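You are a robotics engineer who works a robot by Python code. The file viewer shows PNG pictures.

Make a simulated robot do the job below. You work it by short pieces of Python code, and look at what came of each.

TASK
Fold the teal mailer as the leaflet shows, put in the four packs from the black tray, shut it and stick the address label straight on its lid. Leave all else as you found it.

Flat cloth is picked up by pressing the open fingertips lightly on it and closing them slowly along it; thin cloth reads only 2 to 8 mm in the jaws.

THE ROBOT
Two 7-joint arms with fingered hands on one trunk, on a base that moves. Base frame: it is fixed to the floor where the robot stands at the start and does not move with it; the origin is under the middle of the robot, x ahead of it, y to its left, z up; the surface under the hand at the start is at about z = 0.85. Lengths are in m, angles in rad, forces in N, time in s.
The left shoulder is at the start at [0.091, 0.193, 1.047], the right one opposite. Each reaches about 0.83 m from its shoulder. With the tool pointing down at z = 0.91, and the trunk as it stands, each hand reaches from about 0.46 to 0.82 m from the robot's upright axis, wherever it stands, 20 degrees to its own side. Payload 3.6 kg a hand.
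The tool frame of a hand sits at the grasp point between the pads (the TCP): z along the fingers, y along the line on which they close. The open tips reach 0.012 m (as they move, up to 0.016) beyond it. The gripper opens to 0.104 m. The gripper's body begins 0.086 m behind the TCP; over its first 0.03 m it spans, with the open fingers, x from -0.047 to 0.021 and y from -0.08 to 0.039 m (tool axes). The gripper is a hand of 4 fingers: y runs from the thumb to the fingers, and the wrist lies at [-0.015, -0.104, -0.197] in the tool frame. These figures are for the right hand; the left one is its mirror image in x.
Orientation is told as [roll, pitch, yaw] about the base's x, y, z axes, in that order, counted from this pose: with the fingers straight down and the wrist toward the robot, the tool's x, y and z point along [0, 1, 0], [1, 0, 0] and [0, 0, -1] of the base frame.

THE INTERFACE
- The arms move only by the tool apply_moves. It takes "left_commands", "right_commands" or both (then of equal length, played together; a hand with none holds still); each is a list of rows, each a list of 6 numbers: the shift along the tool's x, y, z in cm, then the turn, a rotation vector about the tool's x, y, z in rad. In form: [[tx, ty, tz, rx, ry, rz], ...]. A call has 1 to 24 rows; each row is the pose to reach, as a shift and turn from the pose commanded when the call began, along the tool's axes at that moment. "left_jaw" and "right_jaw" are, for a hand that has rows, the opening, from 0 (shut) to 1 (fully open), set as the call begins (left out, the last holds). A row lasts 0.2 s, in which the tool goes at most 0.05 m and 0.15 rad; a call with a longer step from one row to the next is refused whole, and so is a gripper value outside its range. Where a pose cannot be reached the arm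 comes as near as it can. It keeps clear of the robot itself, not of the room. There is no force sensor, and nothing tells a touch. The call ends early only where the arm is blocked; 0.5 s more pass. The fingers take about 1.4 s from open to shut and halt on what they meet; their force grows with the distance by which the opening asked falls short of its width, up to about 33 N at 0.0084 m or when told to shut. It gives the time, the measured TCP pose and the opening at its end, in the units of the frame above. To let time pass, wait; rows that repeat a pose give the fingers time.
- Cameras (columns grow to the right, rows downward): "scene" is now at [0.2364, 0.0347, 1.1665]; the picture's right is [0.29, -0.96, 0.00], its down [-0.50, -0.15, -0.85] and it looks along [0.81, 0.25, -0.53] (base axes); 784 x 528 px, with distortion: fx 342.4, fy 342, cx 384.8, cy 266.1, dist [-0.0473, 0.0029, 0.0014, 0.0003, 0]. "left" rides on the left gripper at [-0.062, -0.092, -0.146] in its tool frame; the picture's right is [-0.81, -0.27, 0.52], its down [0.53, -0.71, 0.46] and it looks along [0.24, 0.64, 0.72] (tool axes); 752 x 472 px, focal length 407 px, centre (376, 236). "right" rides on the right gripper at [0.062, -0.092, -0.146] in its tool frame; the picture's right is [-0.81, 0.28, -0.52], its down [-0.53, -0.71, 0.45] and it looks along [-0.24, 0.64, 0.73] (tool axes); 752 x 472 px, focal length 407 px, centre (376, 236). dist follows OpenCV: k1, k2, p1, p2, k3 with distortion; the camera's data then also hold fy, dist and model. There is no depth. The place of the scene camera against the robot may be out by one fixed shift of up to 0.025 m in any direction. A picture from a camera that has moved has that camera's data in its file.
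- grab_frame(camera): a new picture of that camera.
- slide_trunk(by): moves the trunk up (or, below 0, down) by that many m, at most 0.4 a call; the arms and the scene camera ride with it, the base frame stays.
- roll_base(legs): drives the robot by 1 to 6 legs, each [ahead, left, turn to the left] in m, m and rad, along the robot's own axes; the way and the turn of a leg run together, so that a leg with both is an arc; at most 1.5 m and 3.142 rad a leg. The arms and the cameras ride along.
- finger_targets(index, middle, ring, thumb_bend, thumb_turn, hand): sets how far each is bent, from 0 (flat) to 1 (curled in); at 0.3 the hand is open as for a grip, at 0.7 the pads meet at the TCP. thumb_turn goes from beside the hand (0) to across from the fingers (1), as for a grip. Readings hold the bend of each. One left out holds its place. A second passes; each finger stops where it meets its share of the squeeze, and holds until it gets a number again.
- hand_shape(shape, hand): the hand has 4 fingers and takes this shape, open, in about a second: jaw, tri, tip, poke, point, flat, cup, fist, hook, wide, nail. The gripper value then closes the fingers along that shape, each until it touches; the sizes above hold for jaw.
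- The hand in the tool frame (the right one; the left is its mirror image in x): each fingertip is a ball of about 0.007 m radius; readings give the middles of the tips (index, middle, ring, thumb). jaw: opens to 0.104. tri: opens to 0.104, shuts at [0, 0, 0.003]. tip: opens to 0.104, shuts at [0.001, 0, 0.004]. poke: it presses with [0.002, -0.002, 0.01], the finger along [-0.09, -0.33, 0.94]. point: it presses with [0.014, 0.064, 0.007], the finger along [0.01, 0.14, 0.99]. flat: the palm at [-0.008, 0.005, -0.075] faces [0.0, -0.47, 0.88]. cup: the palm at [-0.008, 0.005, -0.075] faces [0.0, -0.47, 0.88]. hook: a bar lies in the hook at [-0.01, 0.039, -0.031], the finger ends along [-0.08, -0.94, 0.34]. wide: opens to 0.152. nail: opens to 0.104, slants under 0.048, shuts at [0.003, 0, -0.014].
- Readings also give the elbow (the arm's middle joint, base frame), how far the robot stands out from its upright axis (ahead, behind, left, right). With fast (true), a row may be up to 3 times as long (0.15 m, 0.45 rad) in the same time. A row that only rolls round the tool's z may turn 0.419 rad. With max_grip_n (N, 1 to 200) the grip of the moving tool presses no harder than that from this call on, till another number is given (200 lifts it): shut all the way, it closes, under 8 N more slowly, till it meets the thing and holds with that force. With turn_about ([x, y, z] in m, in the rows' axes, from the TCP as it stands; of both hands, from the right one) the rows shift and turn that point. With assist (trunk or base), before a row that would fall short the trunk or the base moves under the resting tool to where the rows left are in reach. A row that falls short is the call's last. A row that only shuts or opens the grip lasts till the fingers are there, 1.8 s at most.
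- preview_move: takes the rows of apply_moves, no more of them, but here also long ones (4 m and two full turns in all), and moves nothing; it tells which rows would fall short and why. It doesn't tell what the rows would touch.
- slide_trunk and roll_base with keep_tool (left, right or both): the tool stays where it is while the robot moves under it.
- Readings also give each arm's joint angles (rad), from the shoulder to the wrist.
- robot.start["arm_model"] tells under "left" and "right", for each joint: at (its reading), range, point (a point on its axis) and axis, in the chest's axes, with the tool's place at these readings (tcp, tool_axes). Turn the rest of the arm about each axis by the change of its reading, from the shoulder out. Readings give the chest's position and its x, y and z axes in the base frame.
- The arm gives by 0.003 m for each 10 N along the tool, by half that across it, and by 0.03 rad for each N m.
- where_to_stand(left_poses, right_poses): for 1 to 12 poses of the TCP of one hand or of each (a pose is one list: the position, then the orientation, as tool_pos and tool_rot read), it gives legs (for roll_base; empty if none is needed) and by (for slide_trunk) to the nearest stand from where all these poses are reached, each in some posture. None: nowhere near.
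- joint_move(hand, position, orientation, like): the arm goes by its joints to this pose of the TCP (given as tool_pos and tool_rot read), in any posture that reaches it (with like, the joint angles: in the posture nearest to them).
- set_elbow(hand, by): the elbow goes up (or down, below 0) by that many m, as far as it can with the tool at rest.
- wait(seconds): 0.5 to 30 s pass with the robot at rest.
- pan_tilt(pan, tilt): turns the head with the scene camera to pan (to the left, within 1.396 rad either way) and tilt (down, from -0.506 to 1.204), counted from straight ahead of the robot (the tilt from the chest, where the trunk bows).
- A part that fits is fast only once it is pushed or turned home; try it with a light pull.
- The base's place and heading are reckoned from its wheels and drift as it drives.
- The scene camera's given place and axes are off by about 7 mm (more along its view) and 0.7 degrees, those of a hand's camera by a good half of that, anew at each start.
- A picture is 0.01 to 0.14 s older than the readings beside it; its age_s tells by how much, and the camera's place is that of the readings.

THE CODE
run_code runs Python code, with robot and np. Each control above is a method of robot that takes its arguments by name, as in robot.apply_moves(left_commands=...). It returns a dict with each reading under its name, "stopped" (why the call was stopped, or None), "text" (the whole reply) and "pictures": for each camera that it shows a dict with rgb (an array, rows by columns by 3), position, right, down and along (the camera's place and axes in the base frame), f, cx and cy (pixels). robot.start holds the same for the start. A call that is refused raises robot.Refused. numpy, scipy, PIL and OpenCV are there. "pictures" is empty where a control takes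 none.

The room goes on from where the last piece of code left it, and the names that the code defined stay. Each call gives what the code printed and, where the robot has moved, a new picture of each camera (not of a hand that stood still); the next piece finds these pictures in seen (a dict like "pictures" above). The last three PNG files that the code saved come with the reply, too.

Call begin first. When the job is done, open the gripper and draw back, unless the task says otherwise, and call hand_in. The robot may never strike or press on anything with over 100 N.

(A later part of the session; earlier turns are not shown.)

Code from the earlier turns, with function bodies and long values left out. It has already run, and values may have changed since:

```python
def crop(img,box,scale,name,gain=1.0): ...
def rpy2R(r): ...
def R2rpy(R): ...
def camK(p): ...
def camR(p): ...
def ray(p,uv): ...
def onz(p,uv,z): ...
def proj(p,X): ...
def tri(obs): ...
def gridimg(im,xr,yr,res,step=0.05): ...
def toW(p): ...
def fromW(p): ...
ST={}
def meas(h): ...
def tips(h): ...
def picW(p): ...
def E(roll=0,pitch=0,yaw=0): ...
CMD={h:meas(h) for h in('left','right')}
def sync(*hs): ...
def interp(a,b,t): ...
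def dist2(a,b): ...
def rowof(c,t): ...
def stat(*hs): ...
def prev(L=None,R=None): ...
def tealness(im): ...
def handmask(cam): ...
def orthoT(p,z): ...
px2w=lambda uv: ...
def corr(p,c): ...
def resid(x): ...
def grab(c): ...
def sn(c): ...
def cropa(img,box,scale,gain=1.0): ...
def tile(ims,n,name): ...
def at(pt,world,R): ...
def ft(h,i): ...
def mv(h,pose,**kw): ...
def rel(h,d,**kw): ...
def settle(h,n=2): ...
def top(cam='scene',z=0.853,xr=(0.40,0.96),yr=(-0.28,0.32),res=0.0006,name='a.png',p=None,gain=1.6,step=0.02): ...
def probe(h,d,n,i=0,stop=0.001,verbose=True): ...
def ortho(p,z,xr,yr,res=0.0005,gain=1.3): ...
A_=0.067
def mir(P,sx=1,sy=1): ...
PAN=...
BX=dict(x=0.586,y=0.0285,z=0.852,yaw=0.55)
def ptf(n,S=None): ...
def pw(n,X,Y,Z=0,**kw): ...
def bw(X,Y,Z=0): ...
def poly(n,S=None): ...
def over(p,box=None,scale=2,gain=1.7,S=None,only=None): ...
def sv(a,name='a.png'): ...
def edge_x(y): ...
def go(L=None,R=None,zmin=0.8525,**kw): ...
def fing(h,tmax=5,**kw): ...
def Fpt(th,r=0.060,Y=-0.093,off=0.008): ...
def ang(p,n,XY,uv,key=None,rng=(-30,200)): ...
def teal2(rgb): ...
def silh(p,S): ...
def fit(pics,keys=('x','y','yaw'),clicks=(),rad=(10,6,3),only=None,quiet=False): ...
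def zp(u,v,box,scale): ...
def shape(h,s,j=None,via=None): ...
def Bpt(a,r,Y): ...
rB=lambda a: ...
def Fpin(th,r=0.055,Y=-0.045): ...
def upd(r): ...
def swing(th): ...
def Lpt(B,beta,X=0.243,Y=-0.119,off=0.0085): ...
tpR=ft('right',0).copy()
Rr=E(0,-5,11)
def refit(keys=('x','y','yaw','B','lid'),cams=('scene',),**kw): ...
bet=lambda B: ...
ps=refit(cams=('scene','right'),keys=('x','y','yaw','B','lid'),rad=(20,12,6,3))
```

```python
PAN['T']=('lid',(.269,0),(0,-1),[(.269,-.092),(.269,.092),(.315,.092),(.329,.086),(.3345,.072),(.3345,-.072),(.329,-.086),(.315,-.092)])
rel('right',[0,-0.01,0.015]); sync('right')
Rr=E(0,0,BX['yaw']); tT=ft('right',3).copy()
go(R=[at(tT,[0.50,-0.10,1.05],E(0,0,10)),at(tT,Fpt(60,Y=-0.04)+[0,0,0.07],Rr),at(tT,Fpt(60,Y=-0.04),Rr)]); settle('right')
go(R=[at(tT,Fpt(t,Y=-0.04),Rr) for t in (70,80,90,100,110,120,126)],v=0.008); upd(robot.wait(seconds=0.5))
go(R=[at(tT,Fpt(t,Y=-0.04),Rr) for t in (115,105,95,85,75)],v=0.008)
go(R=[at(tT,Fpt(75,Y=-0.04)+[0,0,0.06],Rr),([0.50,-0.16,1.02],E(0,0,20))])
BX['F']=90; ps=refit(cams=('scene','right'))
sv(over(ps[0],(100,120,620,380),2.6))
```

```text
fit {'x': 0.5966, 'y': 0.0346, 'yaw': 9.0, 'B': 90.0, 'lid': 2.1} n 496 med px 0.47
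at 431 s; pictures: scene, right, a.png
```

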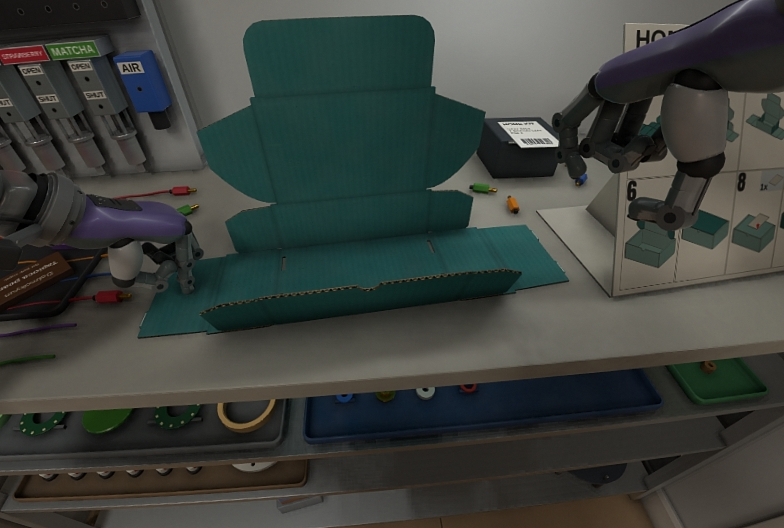

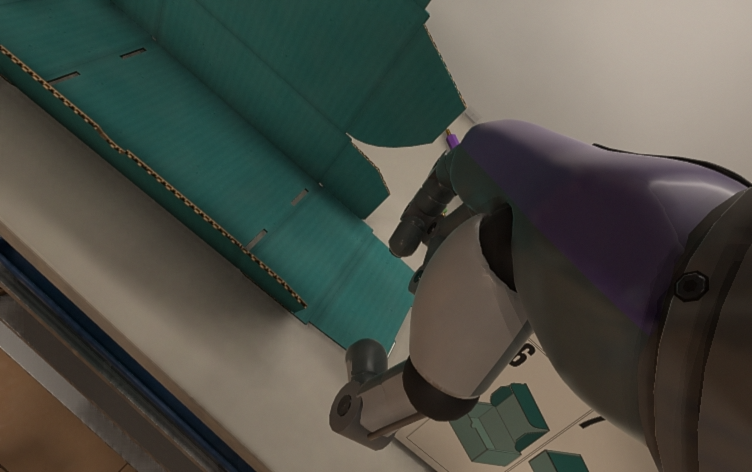

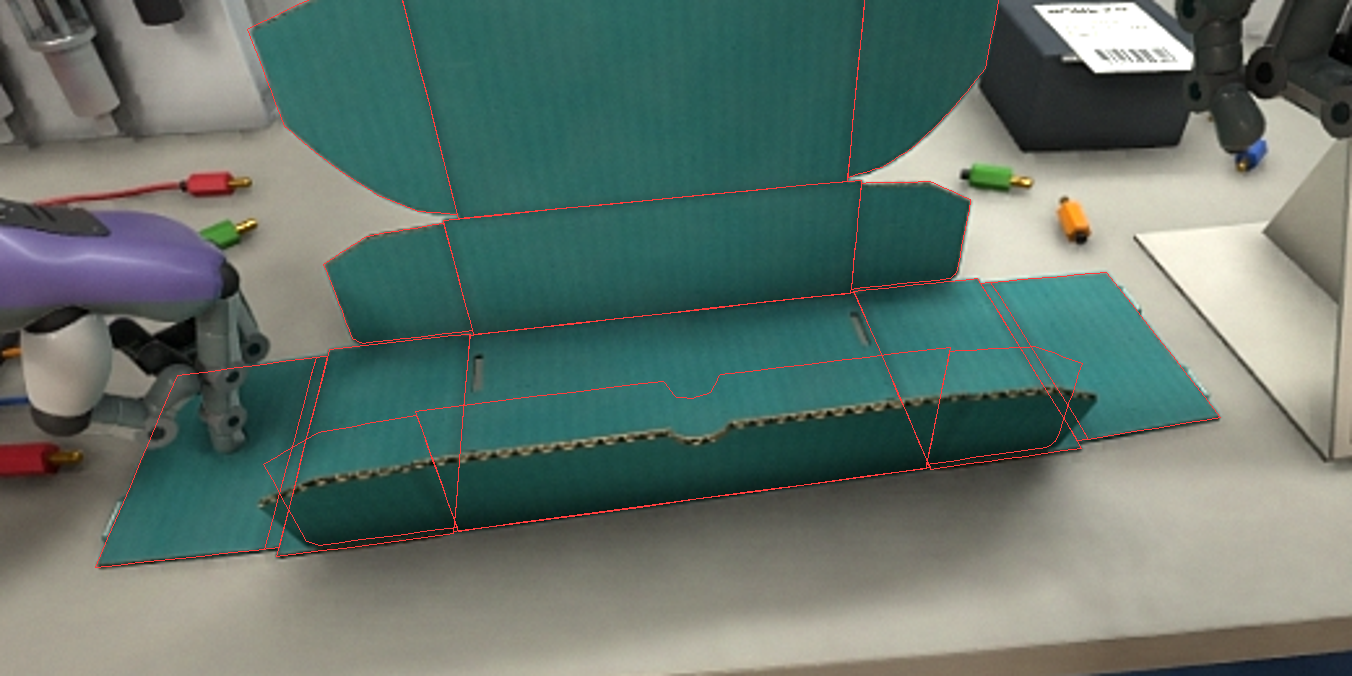

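```python
stat('left')
def hold(h,X,Y,yaw,press=0.001,pitch=0):
    Rh=E(0,pitch,yaw+BX['yaw']); tp=ft(h,0)
    mv(h,[at(tp,bw(X,Y,0.105),Rh),at(tp,bw(X,Y,0.022),Rh)]); settle(h)
    mv(h,at(tp,bw(X,Y,press),Rh),v=0.006); print(h,'holds, lag mm',((meas(h)[0]-CMD[h][0])*1000).round(1))
def unhold(h,up=0.10):
    rel(h,[0,0,0.012],v=0.006); sync(h); rel(h,[0,0,up-0.005])
unhold('left')
go(L=at(ft('left',0),bw(-0.01,0.20,0.105),E(0,0,-80+BX['yaw'])))
hold('left',0.0,0.055,-80)
Rr=E(0,0,BX['yaw']); BX['F']=74
go(R=[at(tT,Fpt(60,Y=-0.04)+[0,0,0.07],Rr),at(tT,Fpt(60,Y=-0.04),Rr)]); settle('right')
go(R=[at(tT,Fpt(t,Y=-0.04),Rr) for t in (70,80,90,100,110,120,126)],v=0.008); upd(robot.wait(seconds=0.5))
BX['F']=118; a1=over(grab('scene'),(100,120,620,380),1.5)
go(R=[at(tT,Fpt(t,Y=-0.04),Rr) for t in (115,105,95,85,75)],v=0.008)
go(R=[at(tT,Fpt(75,Y=-0.04)+[0,0,0.06],Rr),([0.50,-0.16,1.02],E(0,0,20))])
BX['F']=90; ps=refit(cams=('scene','right'))
sv(np.hstack([a1,over(ps[0],(100,120,620,380),1.5)]))
```

```text
left pos [0.5607 0.2509 0.8638] rpy [ -0.1  -0.3 -40.3] err mm [-0.4 -0.3  8.3] deg 0.5 gap 0.0 bend [0.69, 0.93, 0.95, 1.0, 1.0] q [1.913, 1.262, -1.23, 1.937, 1.557, -1.025, -0.049]
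left holds, lag mm [-1.  -2.8  7.6]
fit {'x': 0.6016, 'y': 0.0378, 'yaw': 11.7, 'B': 89.5, 'lid': 0.7} n 478 med px 0.41
at 451 s; pictures: scene, left, a.png
```

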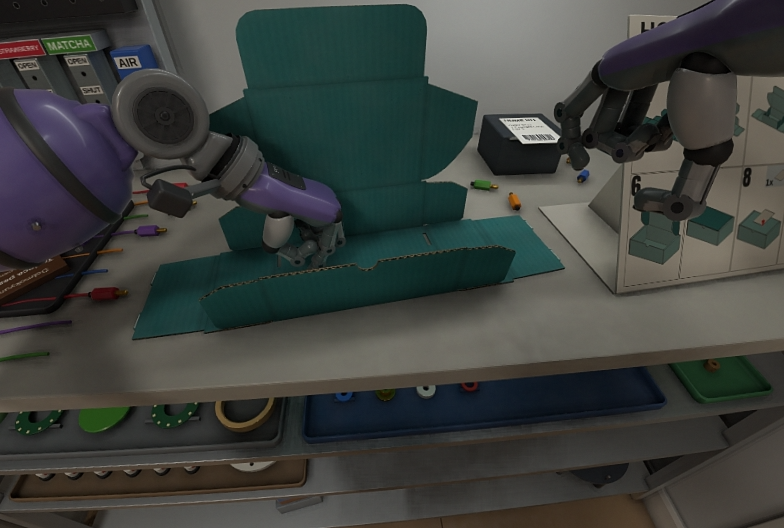

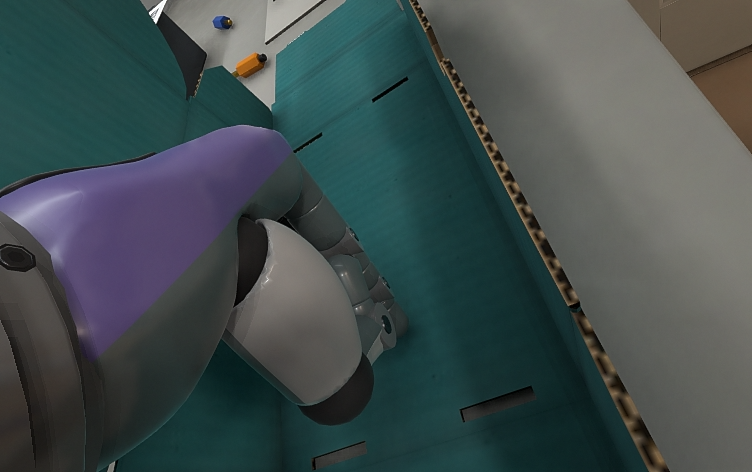

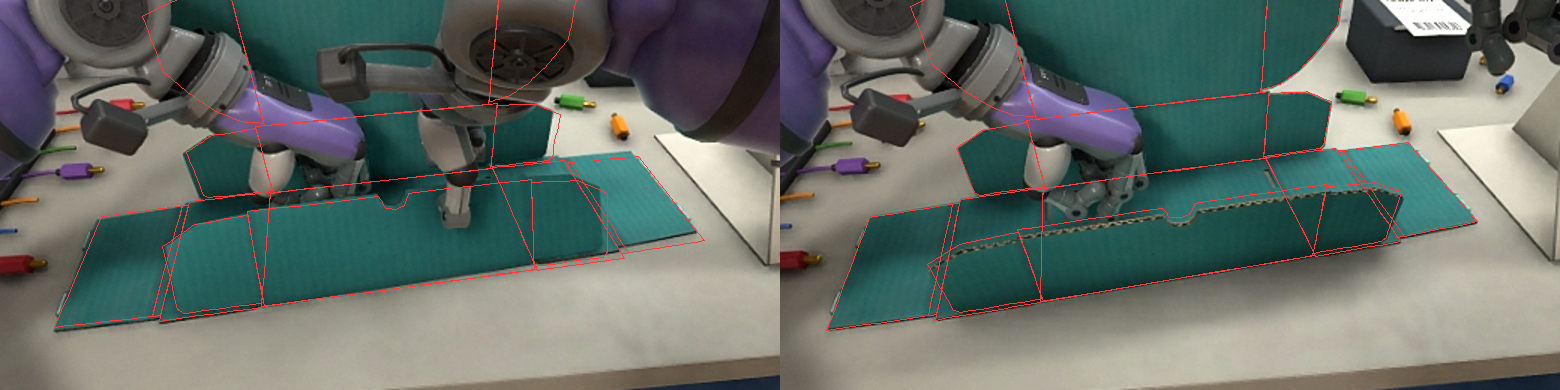

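```python
BX['F']=86
shape('right','point',via='jaw'); sync('right'); tpR=ft('right',0).copy()
rel('left',[0,0,0.0055]); stat('left')
def Ept(n,th,r=0.046,z=0.048,off=0.0075,**kw):
    s=1 if n[-1]=='L' else -1; f=1 if n[1]=='B' else -1
    k=dict(F=90,B=90); k.update(kw); k[n]=th
    return pw(n,f*(A_+z),s*(0.1048+r),-off,**k)
Rr=E(0,0,22)
wp=[at(tpR,Ept('eBR',0,r=0.085,off=-0.07,z=0.10),Rr),at(tpR,Ept('eBR',0,r=0.085,off=-0.02,z=0.06),Rr),at(tpR,Ept('eBR',0,r=0.085,off=0.012),Rr),at(tpR,Ept('eBR',0,r=0.048,off=0.012),Rr)]
for w in wp: print(w[0], 'wrist',w[0]+w[1]@[-0.015,-0.104,-0.197])
go(R=wp[:3],v=0.02); settle('right'); print(toW(ST['right_elbow']))
go(R=wp[3],v=0.008)
sv(over(grab('scene'),(300,60,700,330),3))
```

```text
right jaw [0.31, 0.3, 0.3, 0.33, 0.97] [[0.0059, 0.0584, 0.0028], [-0.0103, 0.0586, 0.0037], [-0.0266, 0.0591, -0.0001], [-0.0002, -0.0605, 0.0016]]
right point [0.28, 1.0, 1.0, 0.99, 0.87] [[0.0136, 0.0622, 0.0004], [-0.0099, -0.0069, -0.0578], [-0.0246, -0.0085, -0.0622], [0.0191, 0.0314, -0.0274]]
left pos [0.5913 0.0912 0.8609] rpy [ -0.2   0.3 -70.9] err mm [ 1.1  1.  -0.1] deg 0.4 gap 0.0 bend [0.74, 0.93, 0.95, 1.0, 1.0] q [1.988, 0.775, -1.248, 1.688, 1.682, -1.164, -0.384]
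[ 0.5845 -0.1846  0.9524] wrist [ 0.4937 -0.2374  1.1494]
[ 0.6334 -0.1744  0.9124] wrist [ 0.5426 -0.2273  1.1094]
[ 0.6648 -0.168   0.9004] wrist [ 0.574  -0.2208  1.0974]
[ 0.6573 -0.1317  0.9004] wrist [ 0.5665 -0.1846  1.0974]
[ 0.3545 -0.4046  1.0583]
at 463 s; pictures: scene, right, a.png
```

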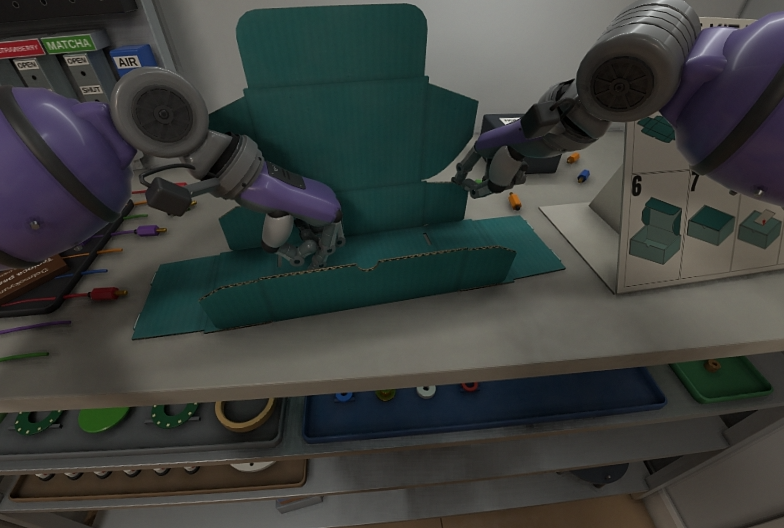

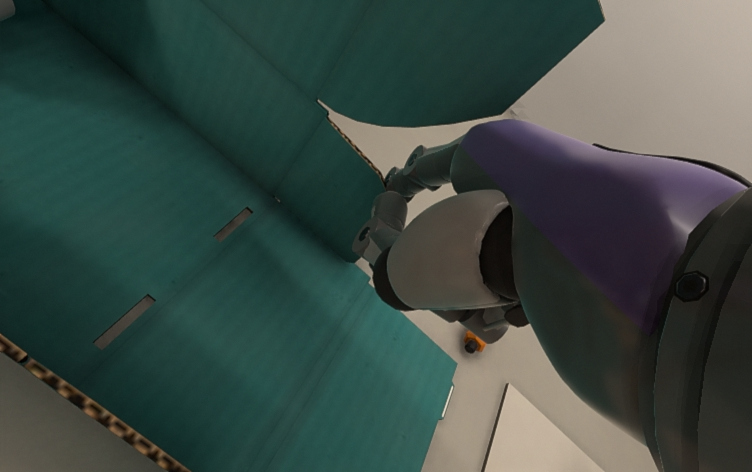

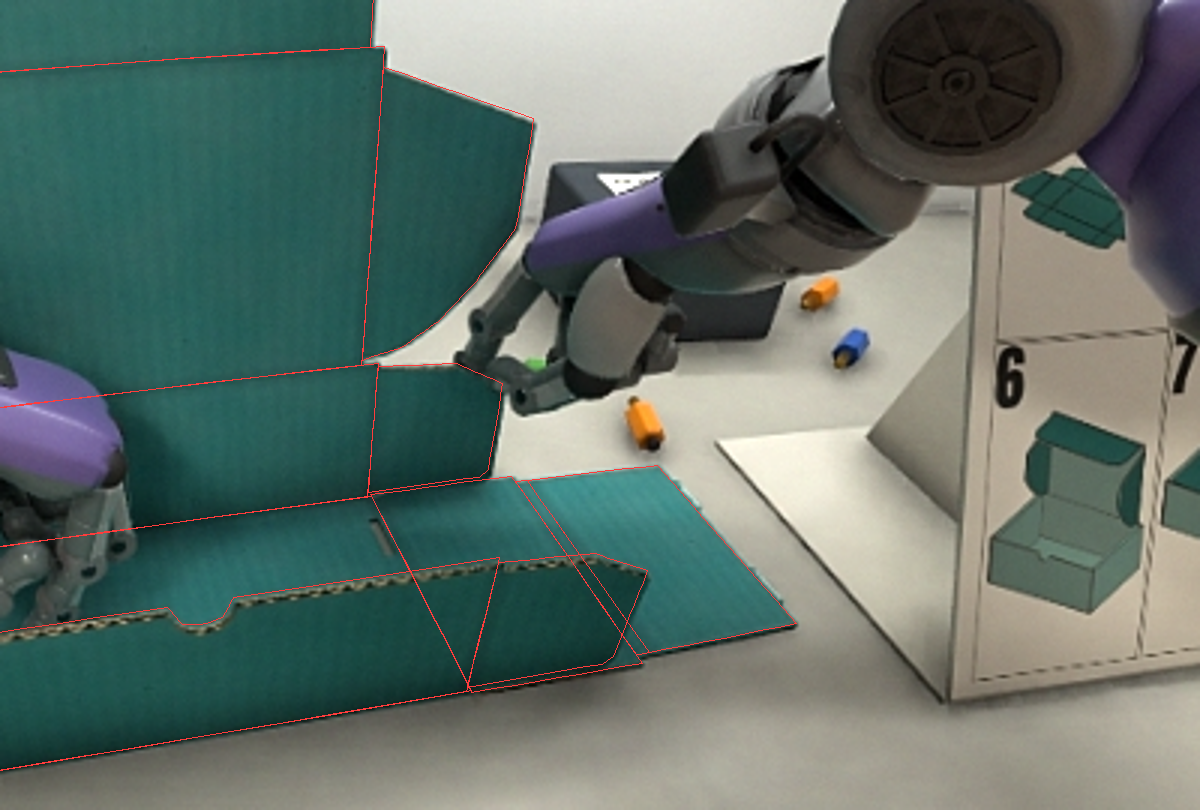

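```python
rel('left',[0,0,-0.001])
for k in range(2):
    rel('right',[-0.022,-0.002,0],v=0.005)
    BX['yaw']-=3.5; BX['x']-=0.003
    ps=refit(cams=('scene','right'),keys=('x','y','yaw','B','lid'),rad=(16,8,3),only=['SL','IL','IR','SR','T','dR','dL','lid','base'])
sv(over(ps[0],(100,60,700,380),2.2))
```

```text
fit {'x': 0.5997, 'y': 0.0361, 'yaw': 10.2, 'B': 95.8, 'lid': 4.5} n 281 med px 0.36
fit {'x': 0.5926, 'y': 0.0362, 'yaw': 5.6, 'B': 98.0, 'lid': 4.3} n 293 med px 0.48
at 467 s; pictures: scene, right, a.png
```

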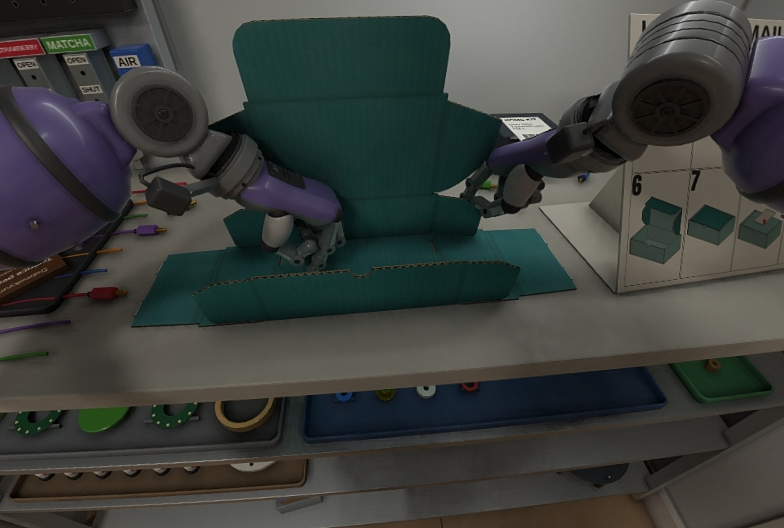

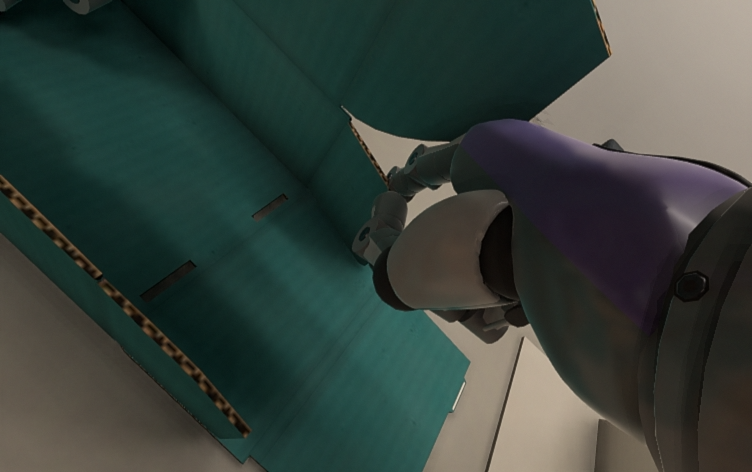

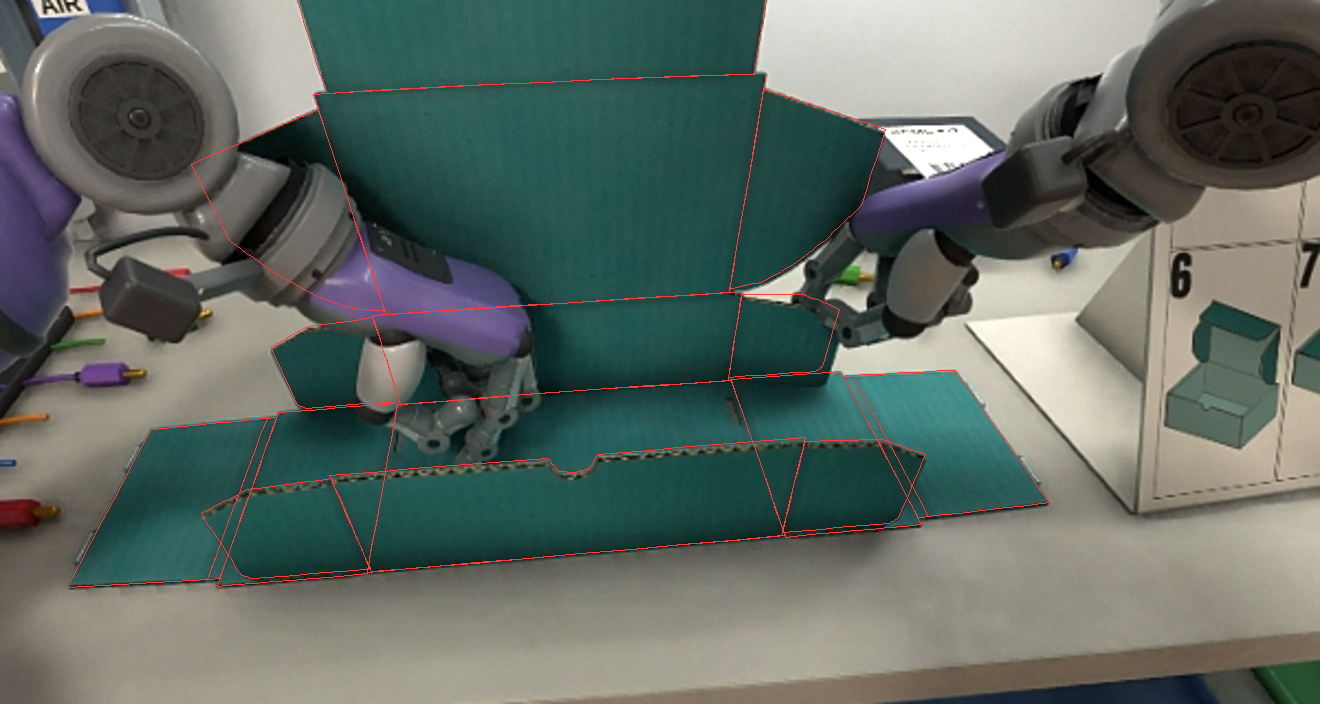

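```python
rel('right',[-0.010,0,0],v=0.005)
rel('left',[0,0,-0.006],v=0.003); stat('left')
BODY=['SL','IL','IR','SR','T','dR','dL','lid','base']
BX['yaw']-=2; BX['x']-=0.003
ps=refit(cams=('scene','right'),keys=('x','y','yaw','B','lid'),rad=(16,8,3),only=BODY)
print(tips('right')[0],Ept('eBR',15,B=98))
RrE=lambda th: E(0,th/125*15,20)
go(R=[at(tpR,Ept('eBR',th,B=b),RrE(th)) for th,b in((25,97),(40,95),(55,93),(70,92))],v=0.006)
BX['eBR']=70
ps=refit(cams=('scene','right'),keys=('x','y','yaw','B','lid'),rad=(16,8,3),only=BODY)
sv(np.hstack([over(ps[0],(340,120,620,330),3),over(ps[1],(170,60,450,270),3)]))
```

```text
left pos [0.5906 0.0886 0.8594] rpy [ -0.1  -0.1 -70.9] err mm [ 0.5 -1.7  5.4] deg 0.2 gap 0.0 bend [0.75, 0.93, 0.95, 1.0, 1.0] q [1.984, 0.773, -1.246, 1.688, 1.677, -1.157, -0.382]
fit {'x': 0.5869, 'y': 0.0382, 'yaw': 2.5, 'B': 96.9, 'lid': 3.6} n 286 med px 0.43
[ 0.6551 -0.1007  0.9007] [ 0.6491 -0.1104  0.8989]
fit {'x': 0.579, 'y': 0.042, 'yaw': -4.0, 'B': 97.0, 'lid': 0.2} n 260 med px 0.65
at 471 s; pictures: scene, right, left, a.png
```

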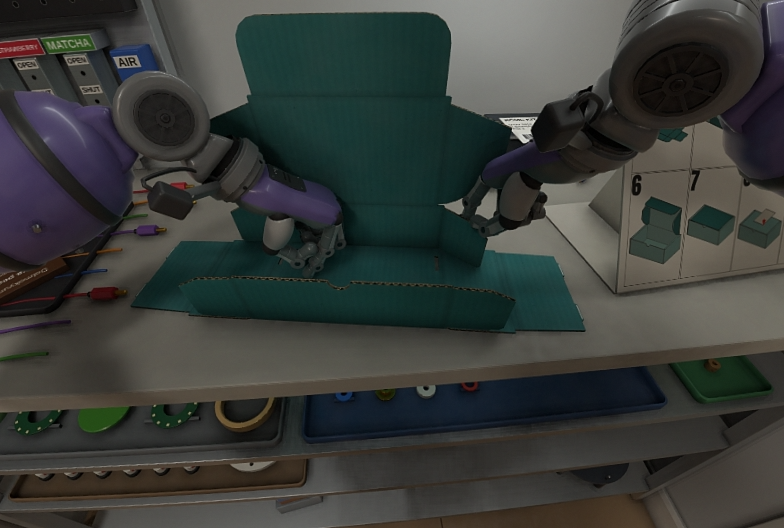

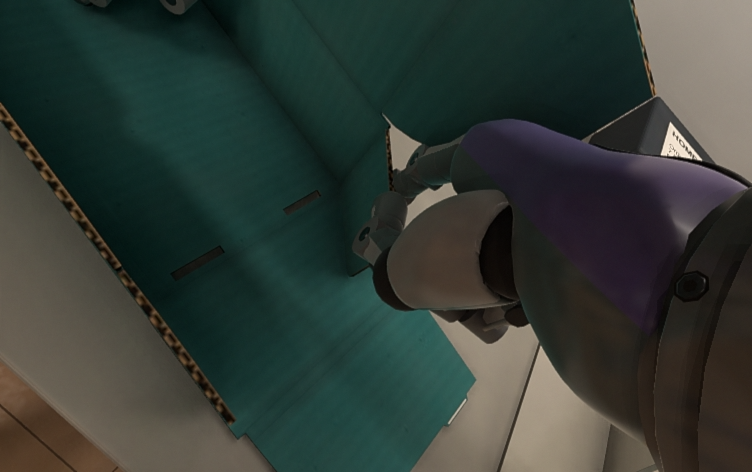

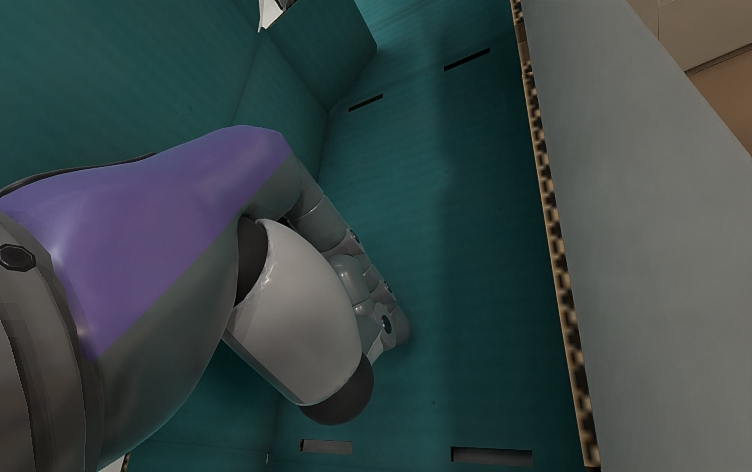

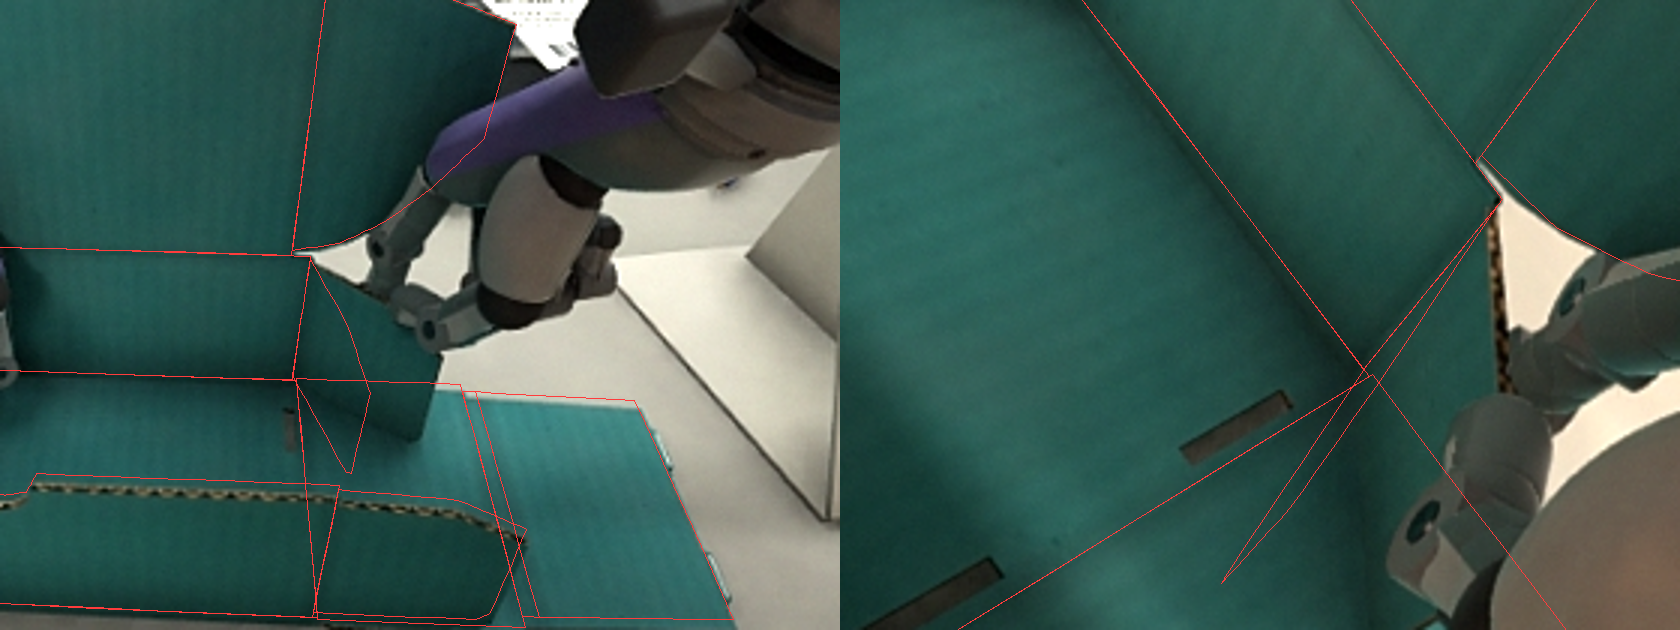

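```python
rel('left',[0,0,-0.003],v=0.003); print((meas('left')[0]-CMD['left'][0])*1000)
def ear_steps(h,n,ths,Rf,tp,B=92,F=90,r=0.048,z=0.047):
    for th in ths:
        mv(h,at(tp,Ept(n,th,r=r,z=z,B=B,F=F),Rf(th)),v=0.006); BX[n]=th
        ps=refit(cams=('scene',),keys=('x','y','yaw','B','lid'),rad=(10,5,3),only=BODY,quiet=True)
        print(th,'pose %.4f %.4f %.1f B %.1f lid %.1f'%tuple(BX[k] for k in('x','y','yaw','B','lid')),'defl',((ft(h,0)-tp)*1000).round(1))
    return ps
RrE=lambda th: E(0,th/125*15,18)
ps=ear_steps('right','eBR',(55,70,85,100),RrE,tpR)
sv(np.hstack([over(ps[0],(340,120,620,330),3),over(grab('right'),(170,60,450,270),3)]))
```

```text
[-1.0365 -0.5244  5.9   ]
55 pose 0.5712 0.0417 -9.4 B 91.9 lid 4.3 defl [ 1.4  3.2 -1.2]
70 pose 0.5672 0.0431 -12.3 B 90.4 lid 5.4 defl [ 0.  -0.3 -1. ]
85 pose 0.5672 0.0429 -12.3 B 89.6 lid 6.0 defl [ 0.  -0.3 -1. ]
100 pose 0.5672 0.0430 -12.3 B 88.2 lid 6.5 defl [ 1.8  0.6 -0.5]
at 478 s; pictures: scene, right, a.png
```

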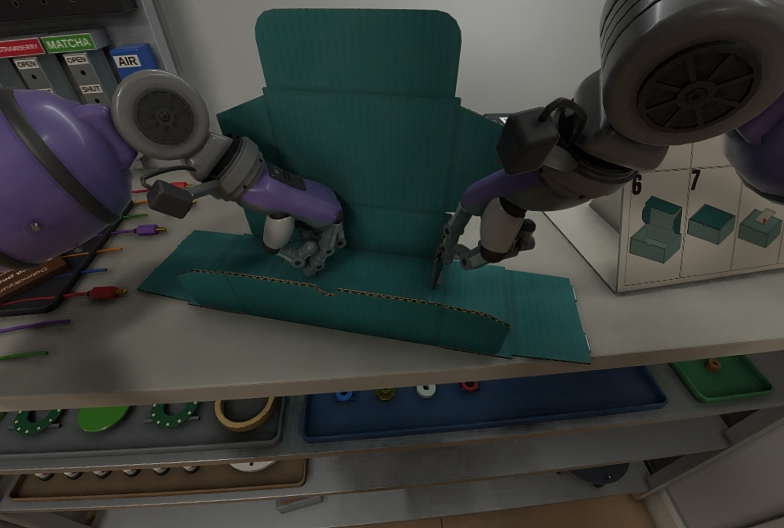

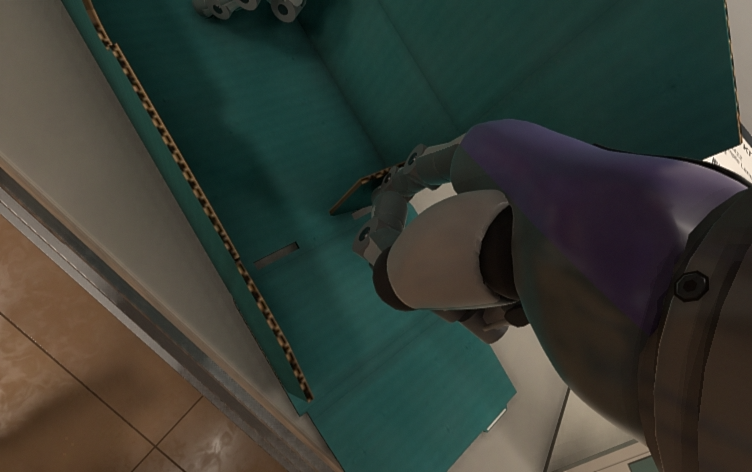

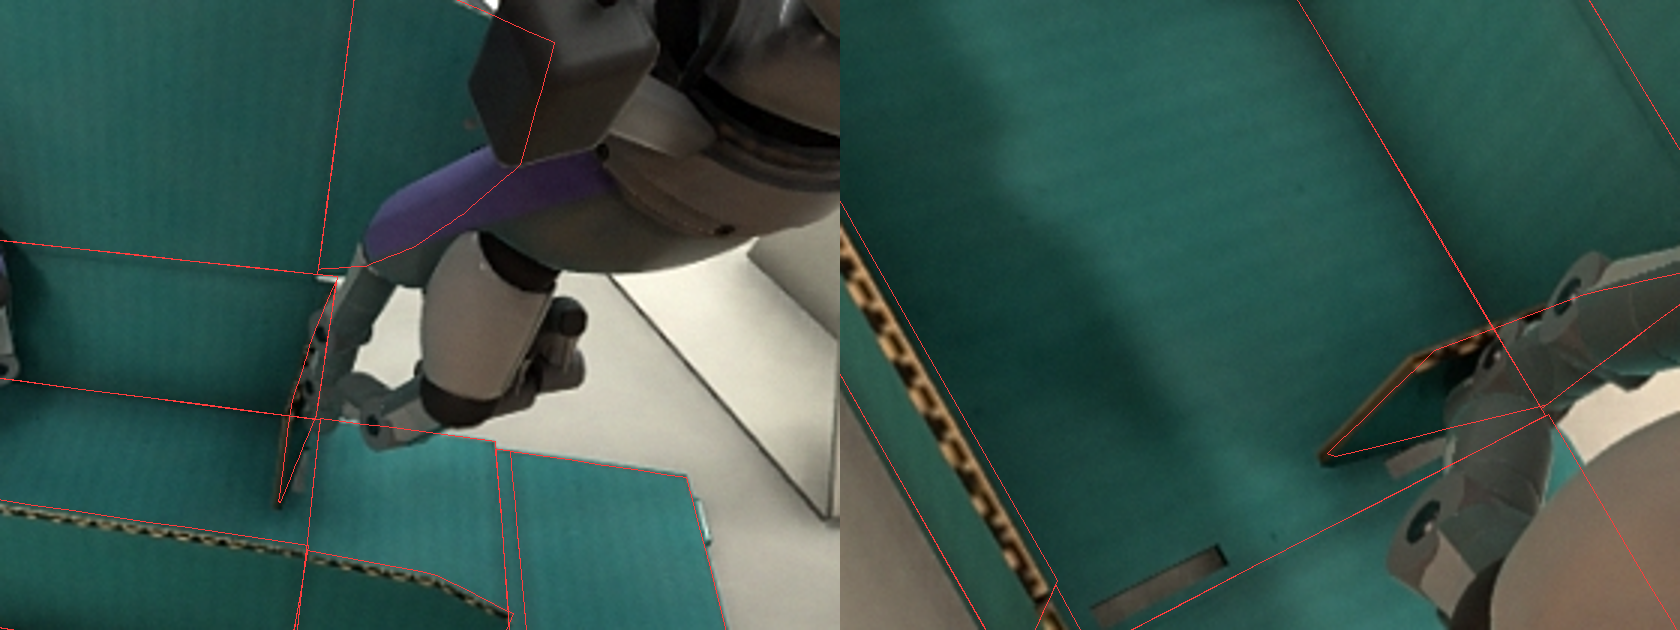

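```python
BX['B']=91; BX['lid']=3
go(R=[at(tpR,Ept('eBR',th,r=0.047,z=0.047,B=91),RrE(th)) for th in (110,120,127,133)],v=0.006); upd(robot.wait(seconds=0.5))
BX['eBR']=133; a1=over(grab('right'),(170,60,450,270),2.8)
go(R=[at(tpR,Ept('eBR',th,r=0.047,z=0.047,B=91),RrE(th)) for th in (120,105,90,75,65)],v=0.008)
BX['eBR']=95
ps=refit(cams=('scene','right'),keys=('x','y','yaw','B','lid'),only=BODY)
sv(np.hstack([a1,over(ps[1],(170,60,450,270),2.8)]))
```

```text
fit {'x': 0.566, 'y': 0.0425, 'yaw': -12.2, 'B': 79.7, 'lid': 6.8} n 316 med px 0.88
at 482 s; pictures: scene, right, a.png
```

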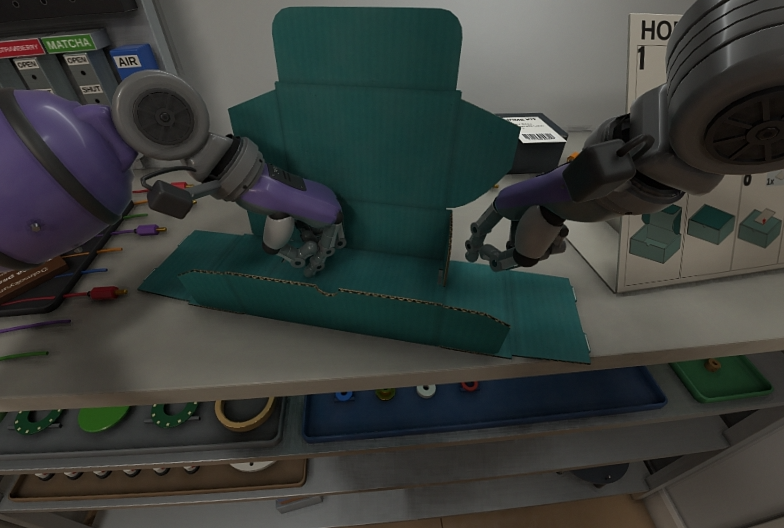

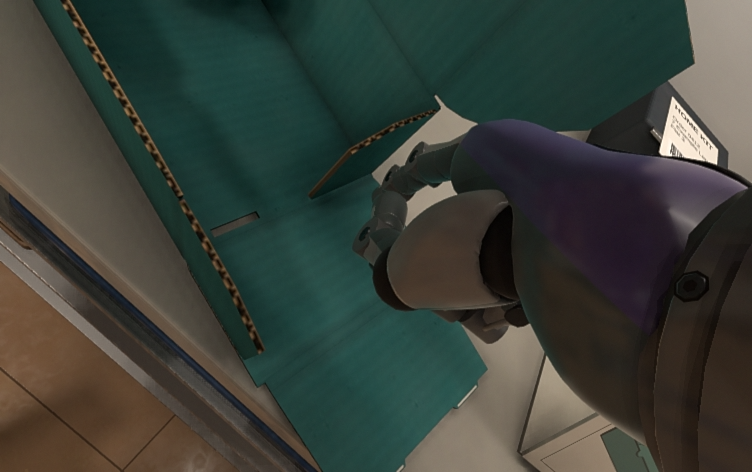

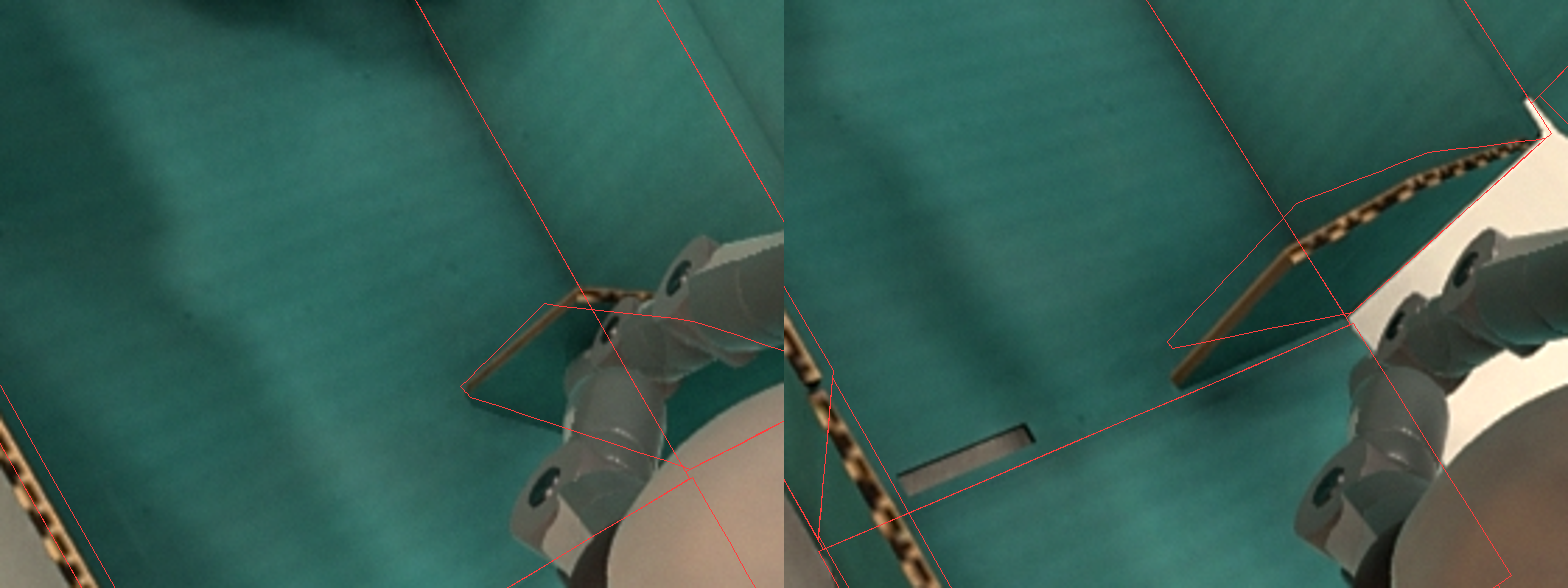

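```python
go(R=[at(tpR,Ept('eBR',th,r=0.047,z=0.047,B=b),RrE(min(th,130))) for th,b in ((85,82),(100,82),(115,82),(130,80),(138,79),(145,78))],v=0.007); upd(robot.wait(seconds=0.5))
BX['eBR']=145; ps=refit(cams=('scene','right'),keys=('x','y','yaw','B','lid'),only=BODY); a1=over(ps[1],(170,60,450,270),2.8)
go(R=[at(tpR,Ept('eBR',th,r=0.047,z=0.047,B=80),RrE(th)) for th in (130,120,105,90,75,65)],v=0.008)
BX['eBR']=95
ps=refit(cams=('scene','right'),keys=('x','y','yaw','B','lid'),only=BODY)
sv(np.hstack([a1,over(ps[1],(170,60,450,270),2.8)]))
```

```text
fit {'x': 0.5672, 'y': 0.0429, 'yaw': -12.2, 'B': 67.9, 'lid': 12.9} n 244 med px 0.40
fit {'x': 0.5662, 'y': 0.0429, 'yaw': -12.0, 'B': 70.4, 'lid': 10.0} n 340 med px 0.79
at 488 s; pictures: scene, right, a.png
```

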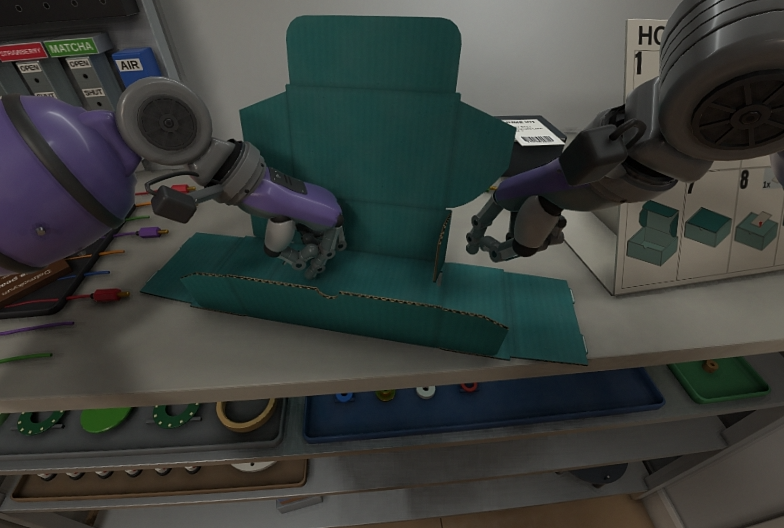

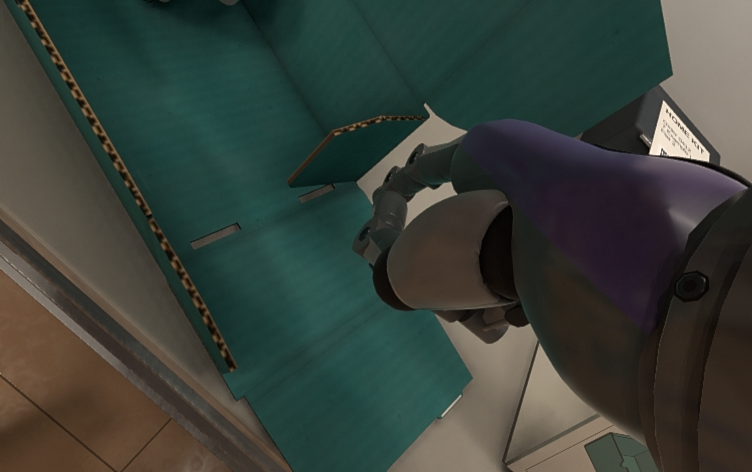

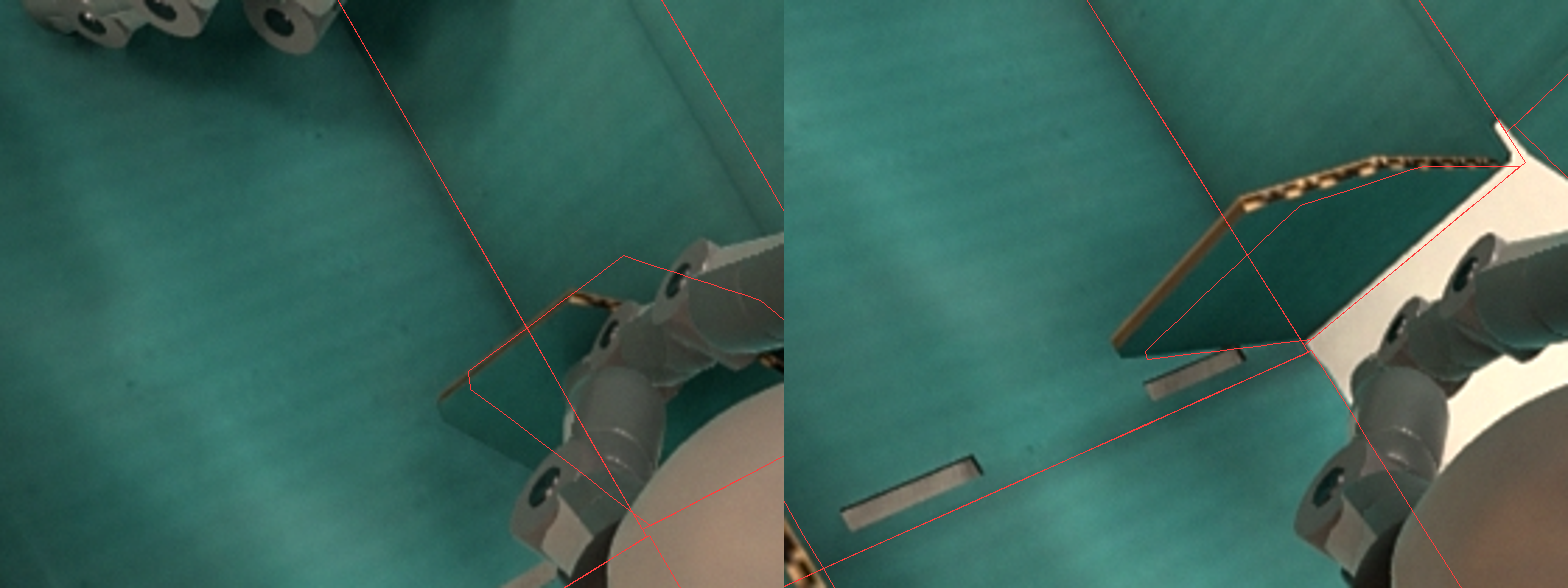

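```python
z2=lambda u,v: zp(u-784,v,(170,60),2.8)
cl=[(ps[1],'eBR',(0.1378,-0.1048),z2(1510,160)),(ps[1],'eBR',(0.1218,-0.1668),z2(1243,203)),(ps[1],'eBR',(0.0735,-0.1668),z2(1114,345)),(ps[1],'eBR',(0.135,-0.142),z2(1378,161))]*3
BX.update(B=78,lid=0)
fit(ps,('x','y','yaw','B','lid','eBR'),clicks=cl,only=BODY+['eBL'])
sv(np.hstack([over(ps[0],(130,0,610,380),1.6),over(ps[1],(120,20,500,400),1.6)]))
```

```text
fit {'x': 0.5664, 'y': 0.0433, 'yaw': -12.0, 'B': 76.6, 'lid': -0.3, 'eBR': 100.1} n 369 med px 0.68
at 488 s; pictures: a.png
```

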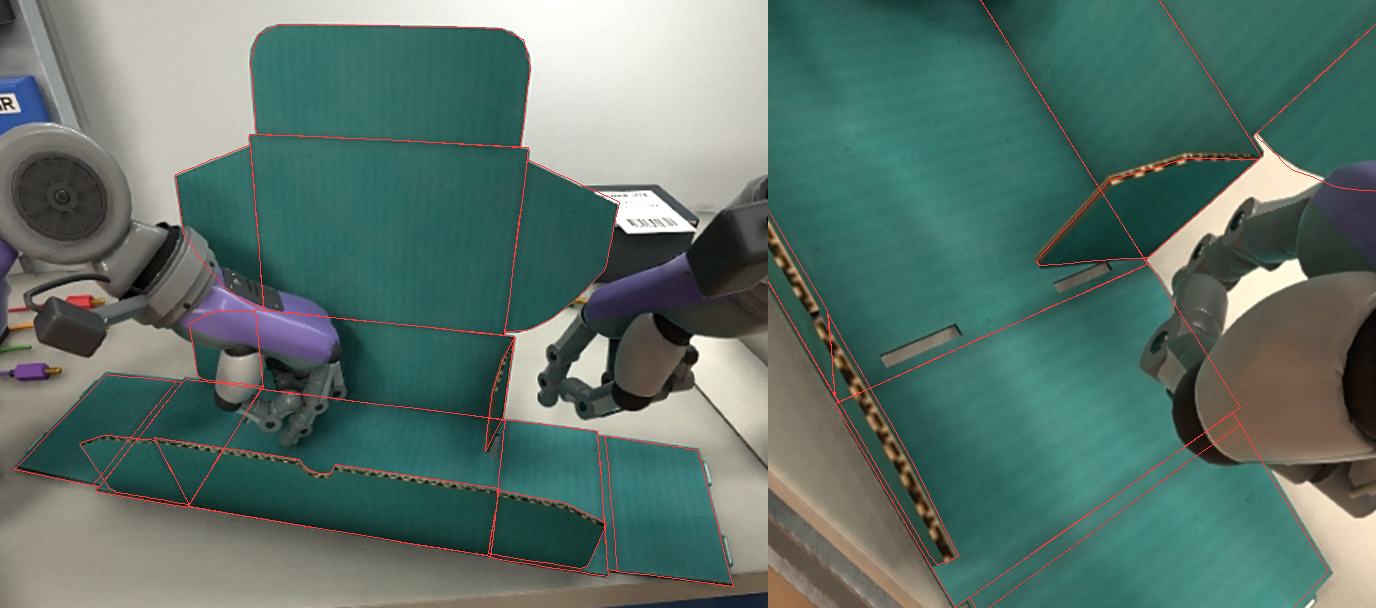

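```python
BX['F']=84
RrE=lambda th: E(0,10+min(th,130)/130*10,62)
wp=[(CMD['right'][0]+[-0.02,-0.04,0.06],None),at(tpR,Ept('eFR',0,r=0.075,off=0.03,z=0.11,F=84),RrE(0)),at(tpR,Ept('eFR',0,r=0.05,off=0.02,z=0.047,F=84),RrE(0))]
prev(R=wp[1:])
go(R=wp,v=0.025); settle('right'); stat('right')
def ear_steps(h,n,ths,Rf,tp,r=0.049,z=0.046,keys=('x','y','yaw'),only=None):
    for th,wall in ths:
        mv(h,at(tp,Ept(n,th,r=r,z=z,B=wall,F=wall),Rf(th)),v=0.006); BX[n]=th
        ps=refit(cams=('scene',),keys=keys,rad=(14,7,3),only=only or ['SL','IL','IR','SR','base'],quiet=True)
        print(th,'pose %.4f %.4f %.1f'%tuple(BX[k] for k in('x','y','yaw')),'defl',((ft(h,0)-tp)*1000).round(1))
    return ps
ps=ear_steps('right','eFR',((10,88),(25,92),(40,94),(52,94),(65,93),(80,92)),RrE,tpR)
sv(np.hstack([over(ps[0],(340,170,620,380),3),over(grab('right'),(170,100,450,310),3)]))
```

```text
every row is in reach
right fingertips at the last pose, as now bent (base frame): [[0.466, 0.149, 0.897], [0.443, 0.089, 0.965], [0.453, 0.078, 0.971], [0.445, 0.132, 0.929]]
right pos [ 0.4279 -0.1492  0.9099] rpy [ 0.2  9.8 62.3] err mm [0.1 0.3 2.1] deg 0.4 gap 0.096 bend [0.29, 1.0, 1.0, 0.99, 0.87] q [2.22, 1.171, -1.339, 2.32, 1.728, -1.281, 0.08]
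10 pose 0.5675 0.0436 -12.2 defl [ 1.   1.3 -0.6]
25 pose 0.5675 0.0434 -12.2 defl [0.3 0.  0.3]
40 pose 0.5727 0.0416 -9.3 defl [ 1.4 -0.4  1.4]
52 pose 0.5791 0.0418 -4.4 defl [-1.  -1.1  0.3]
65 pose 0.5895 0.0464 5.3 defl [-1.1  0.5 -0.5]
80 pose 0.6037 0.0546 16.4 defl [ 0.6  0.9 -0.4]
at 501 s; pictures: scene, right, left, a.png
```

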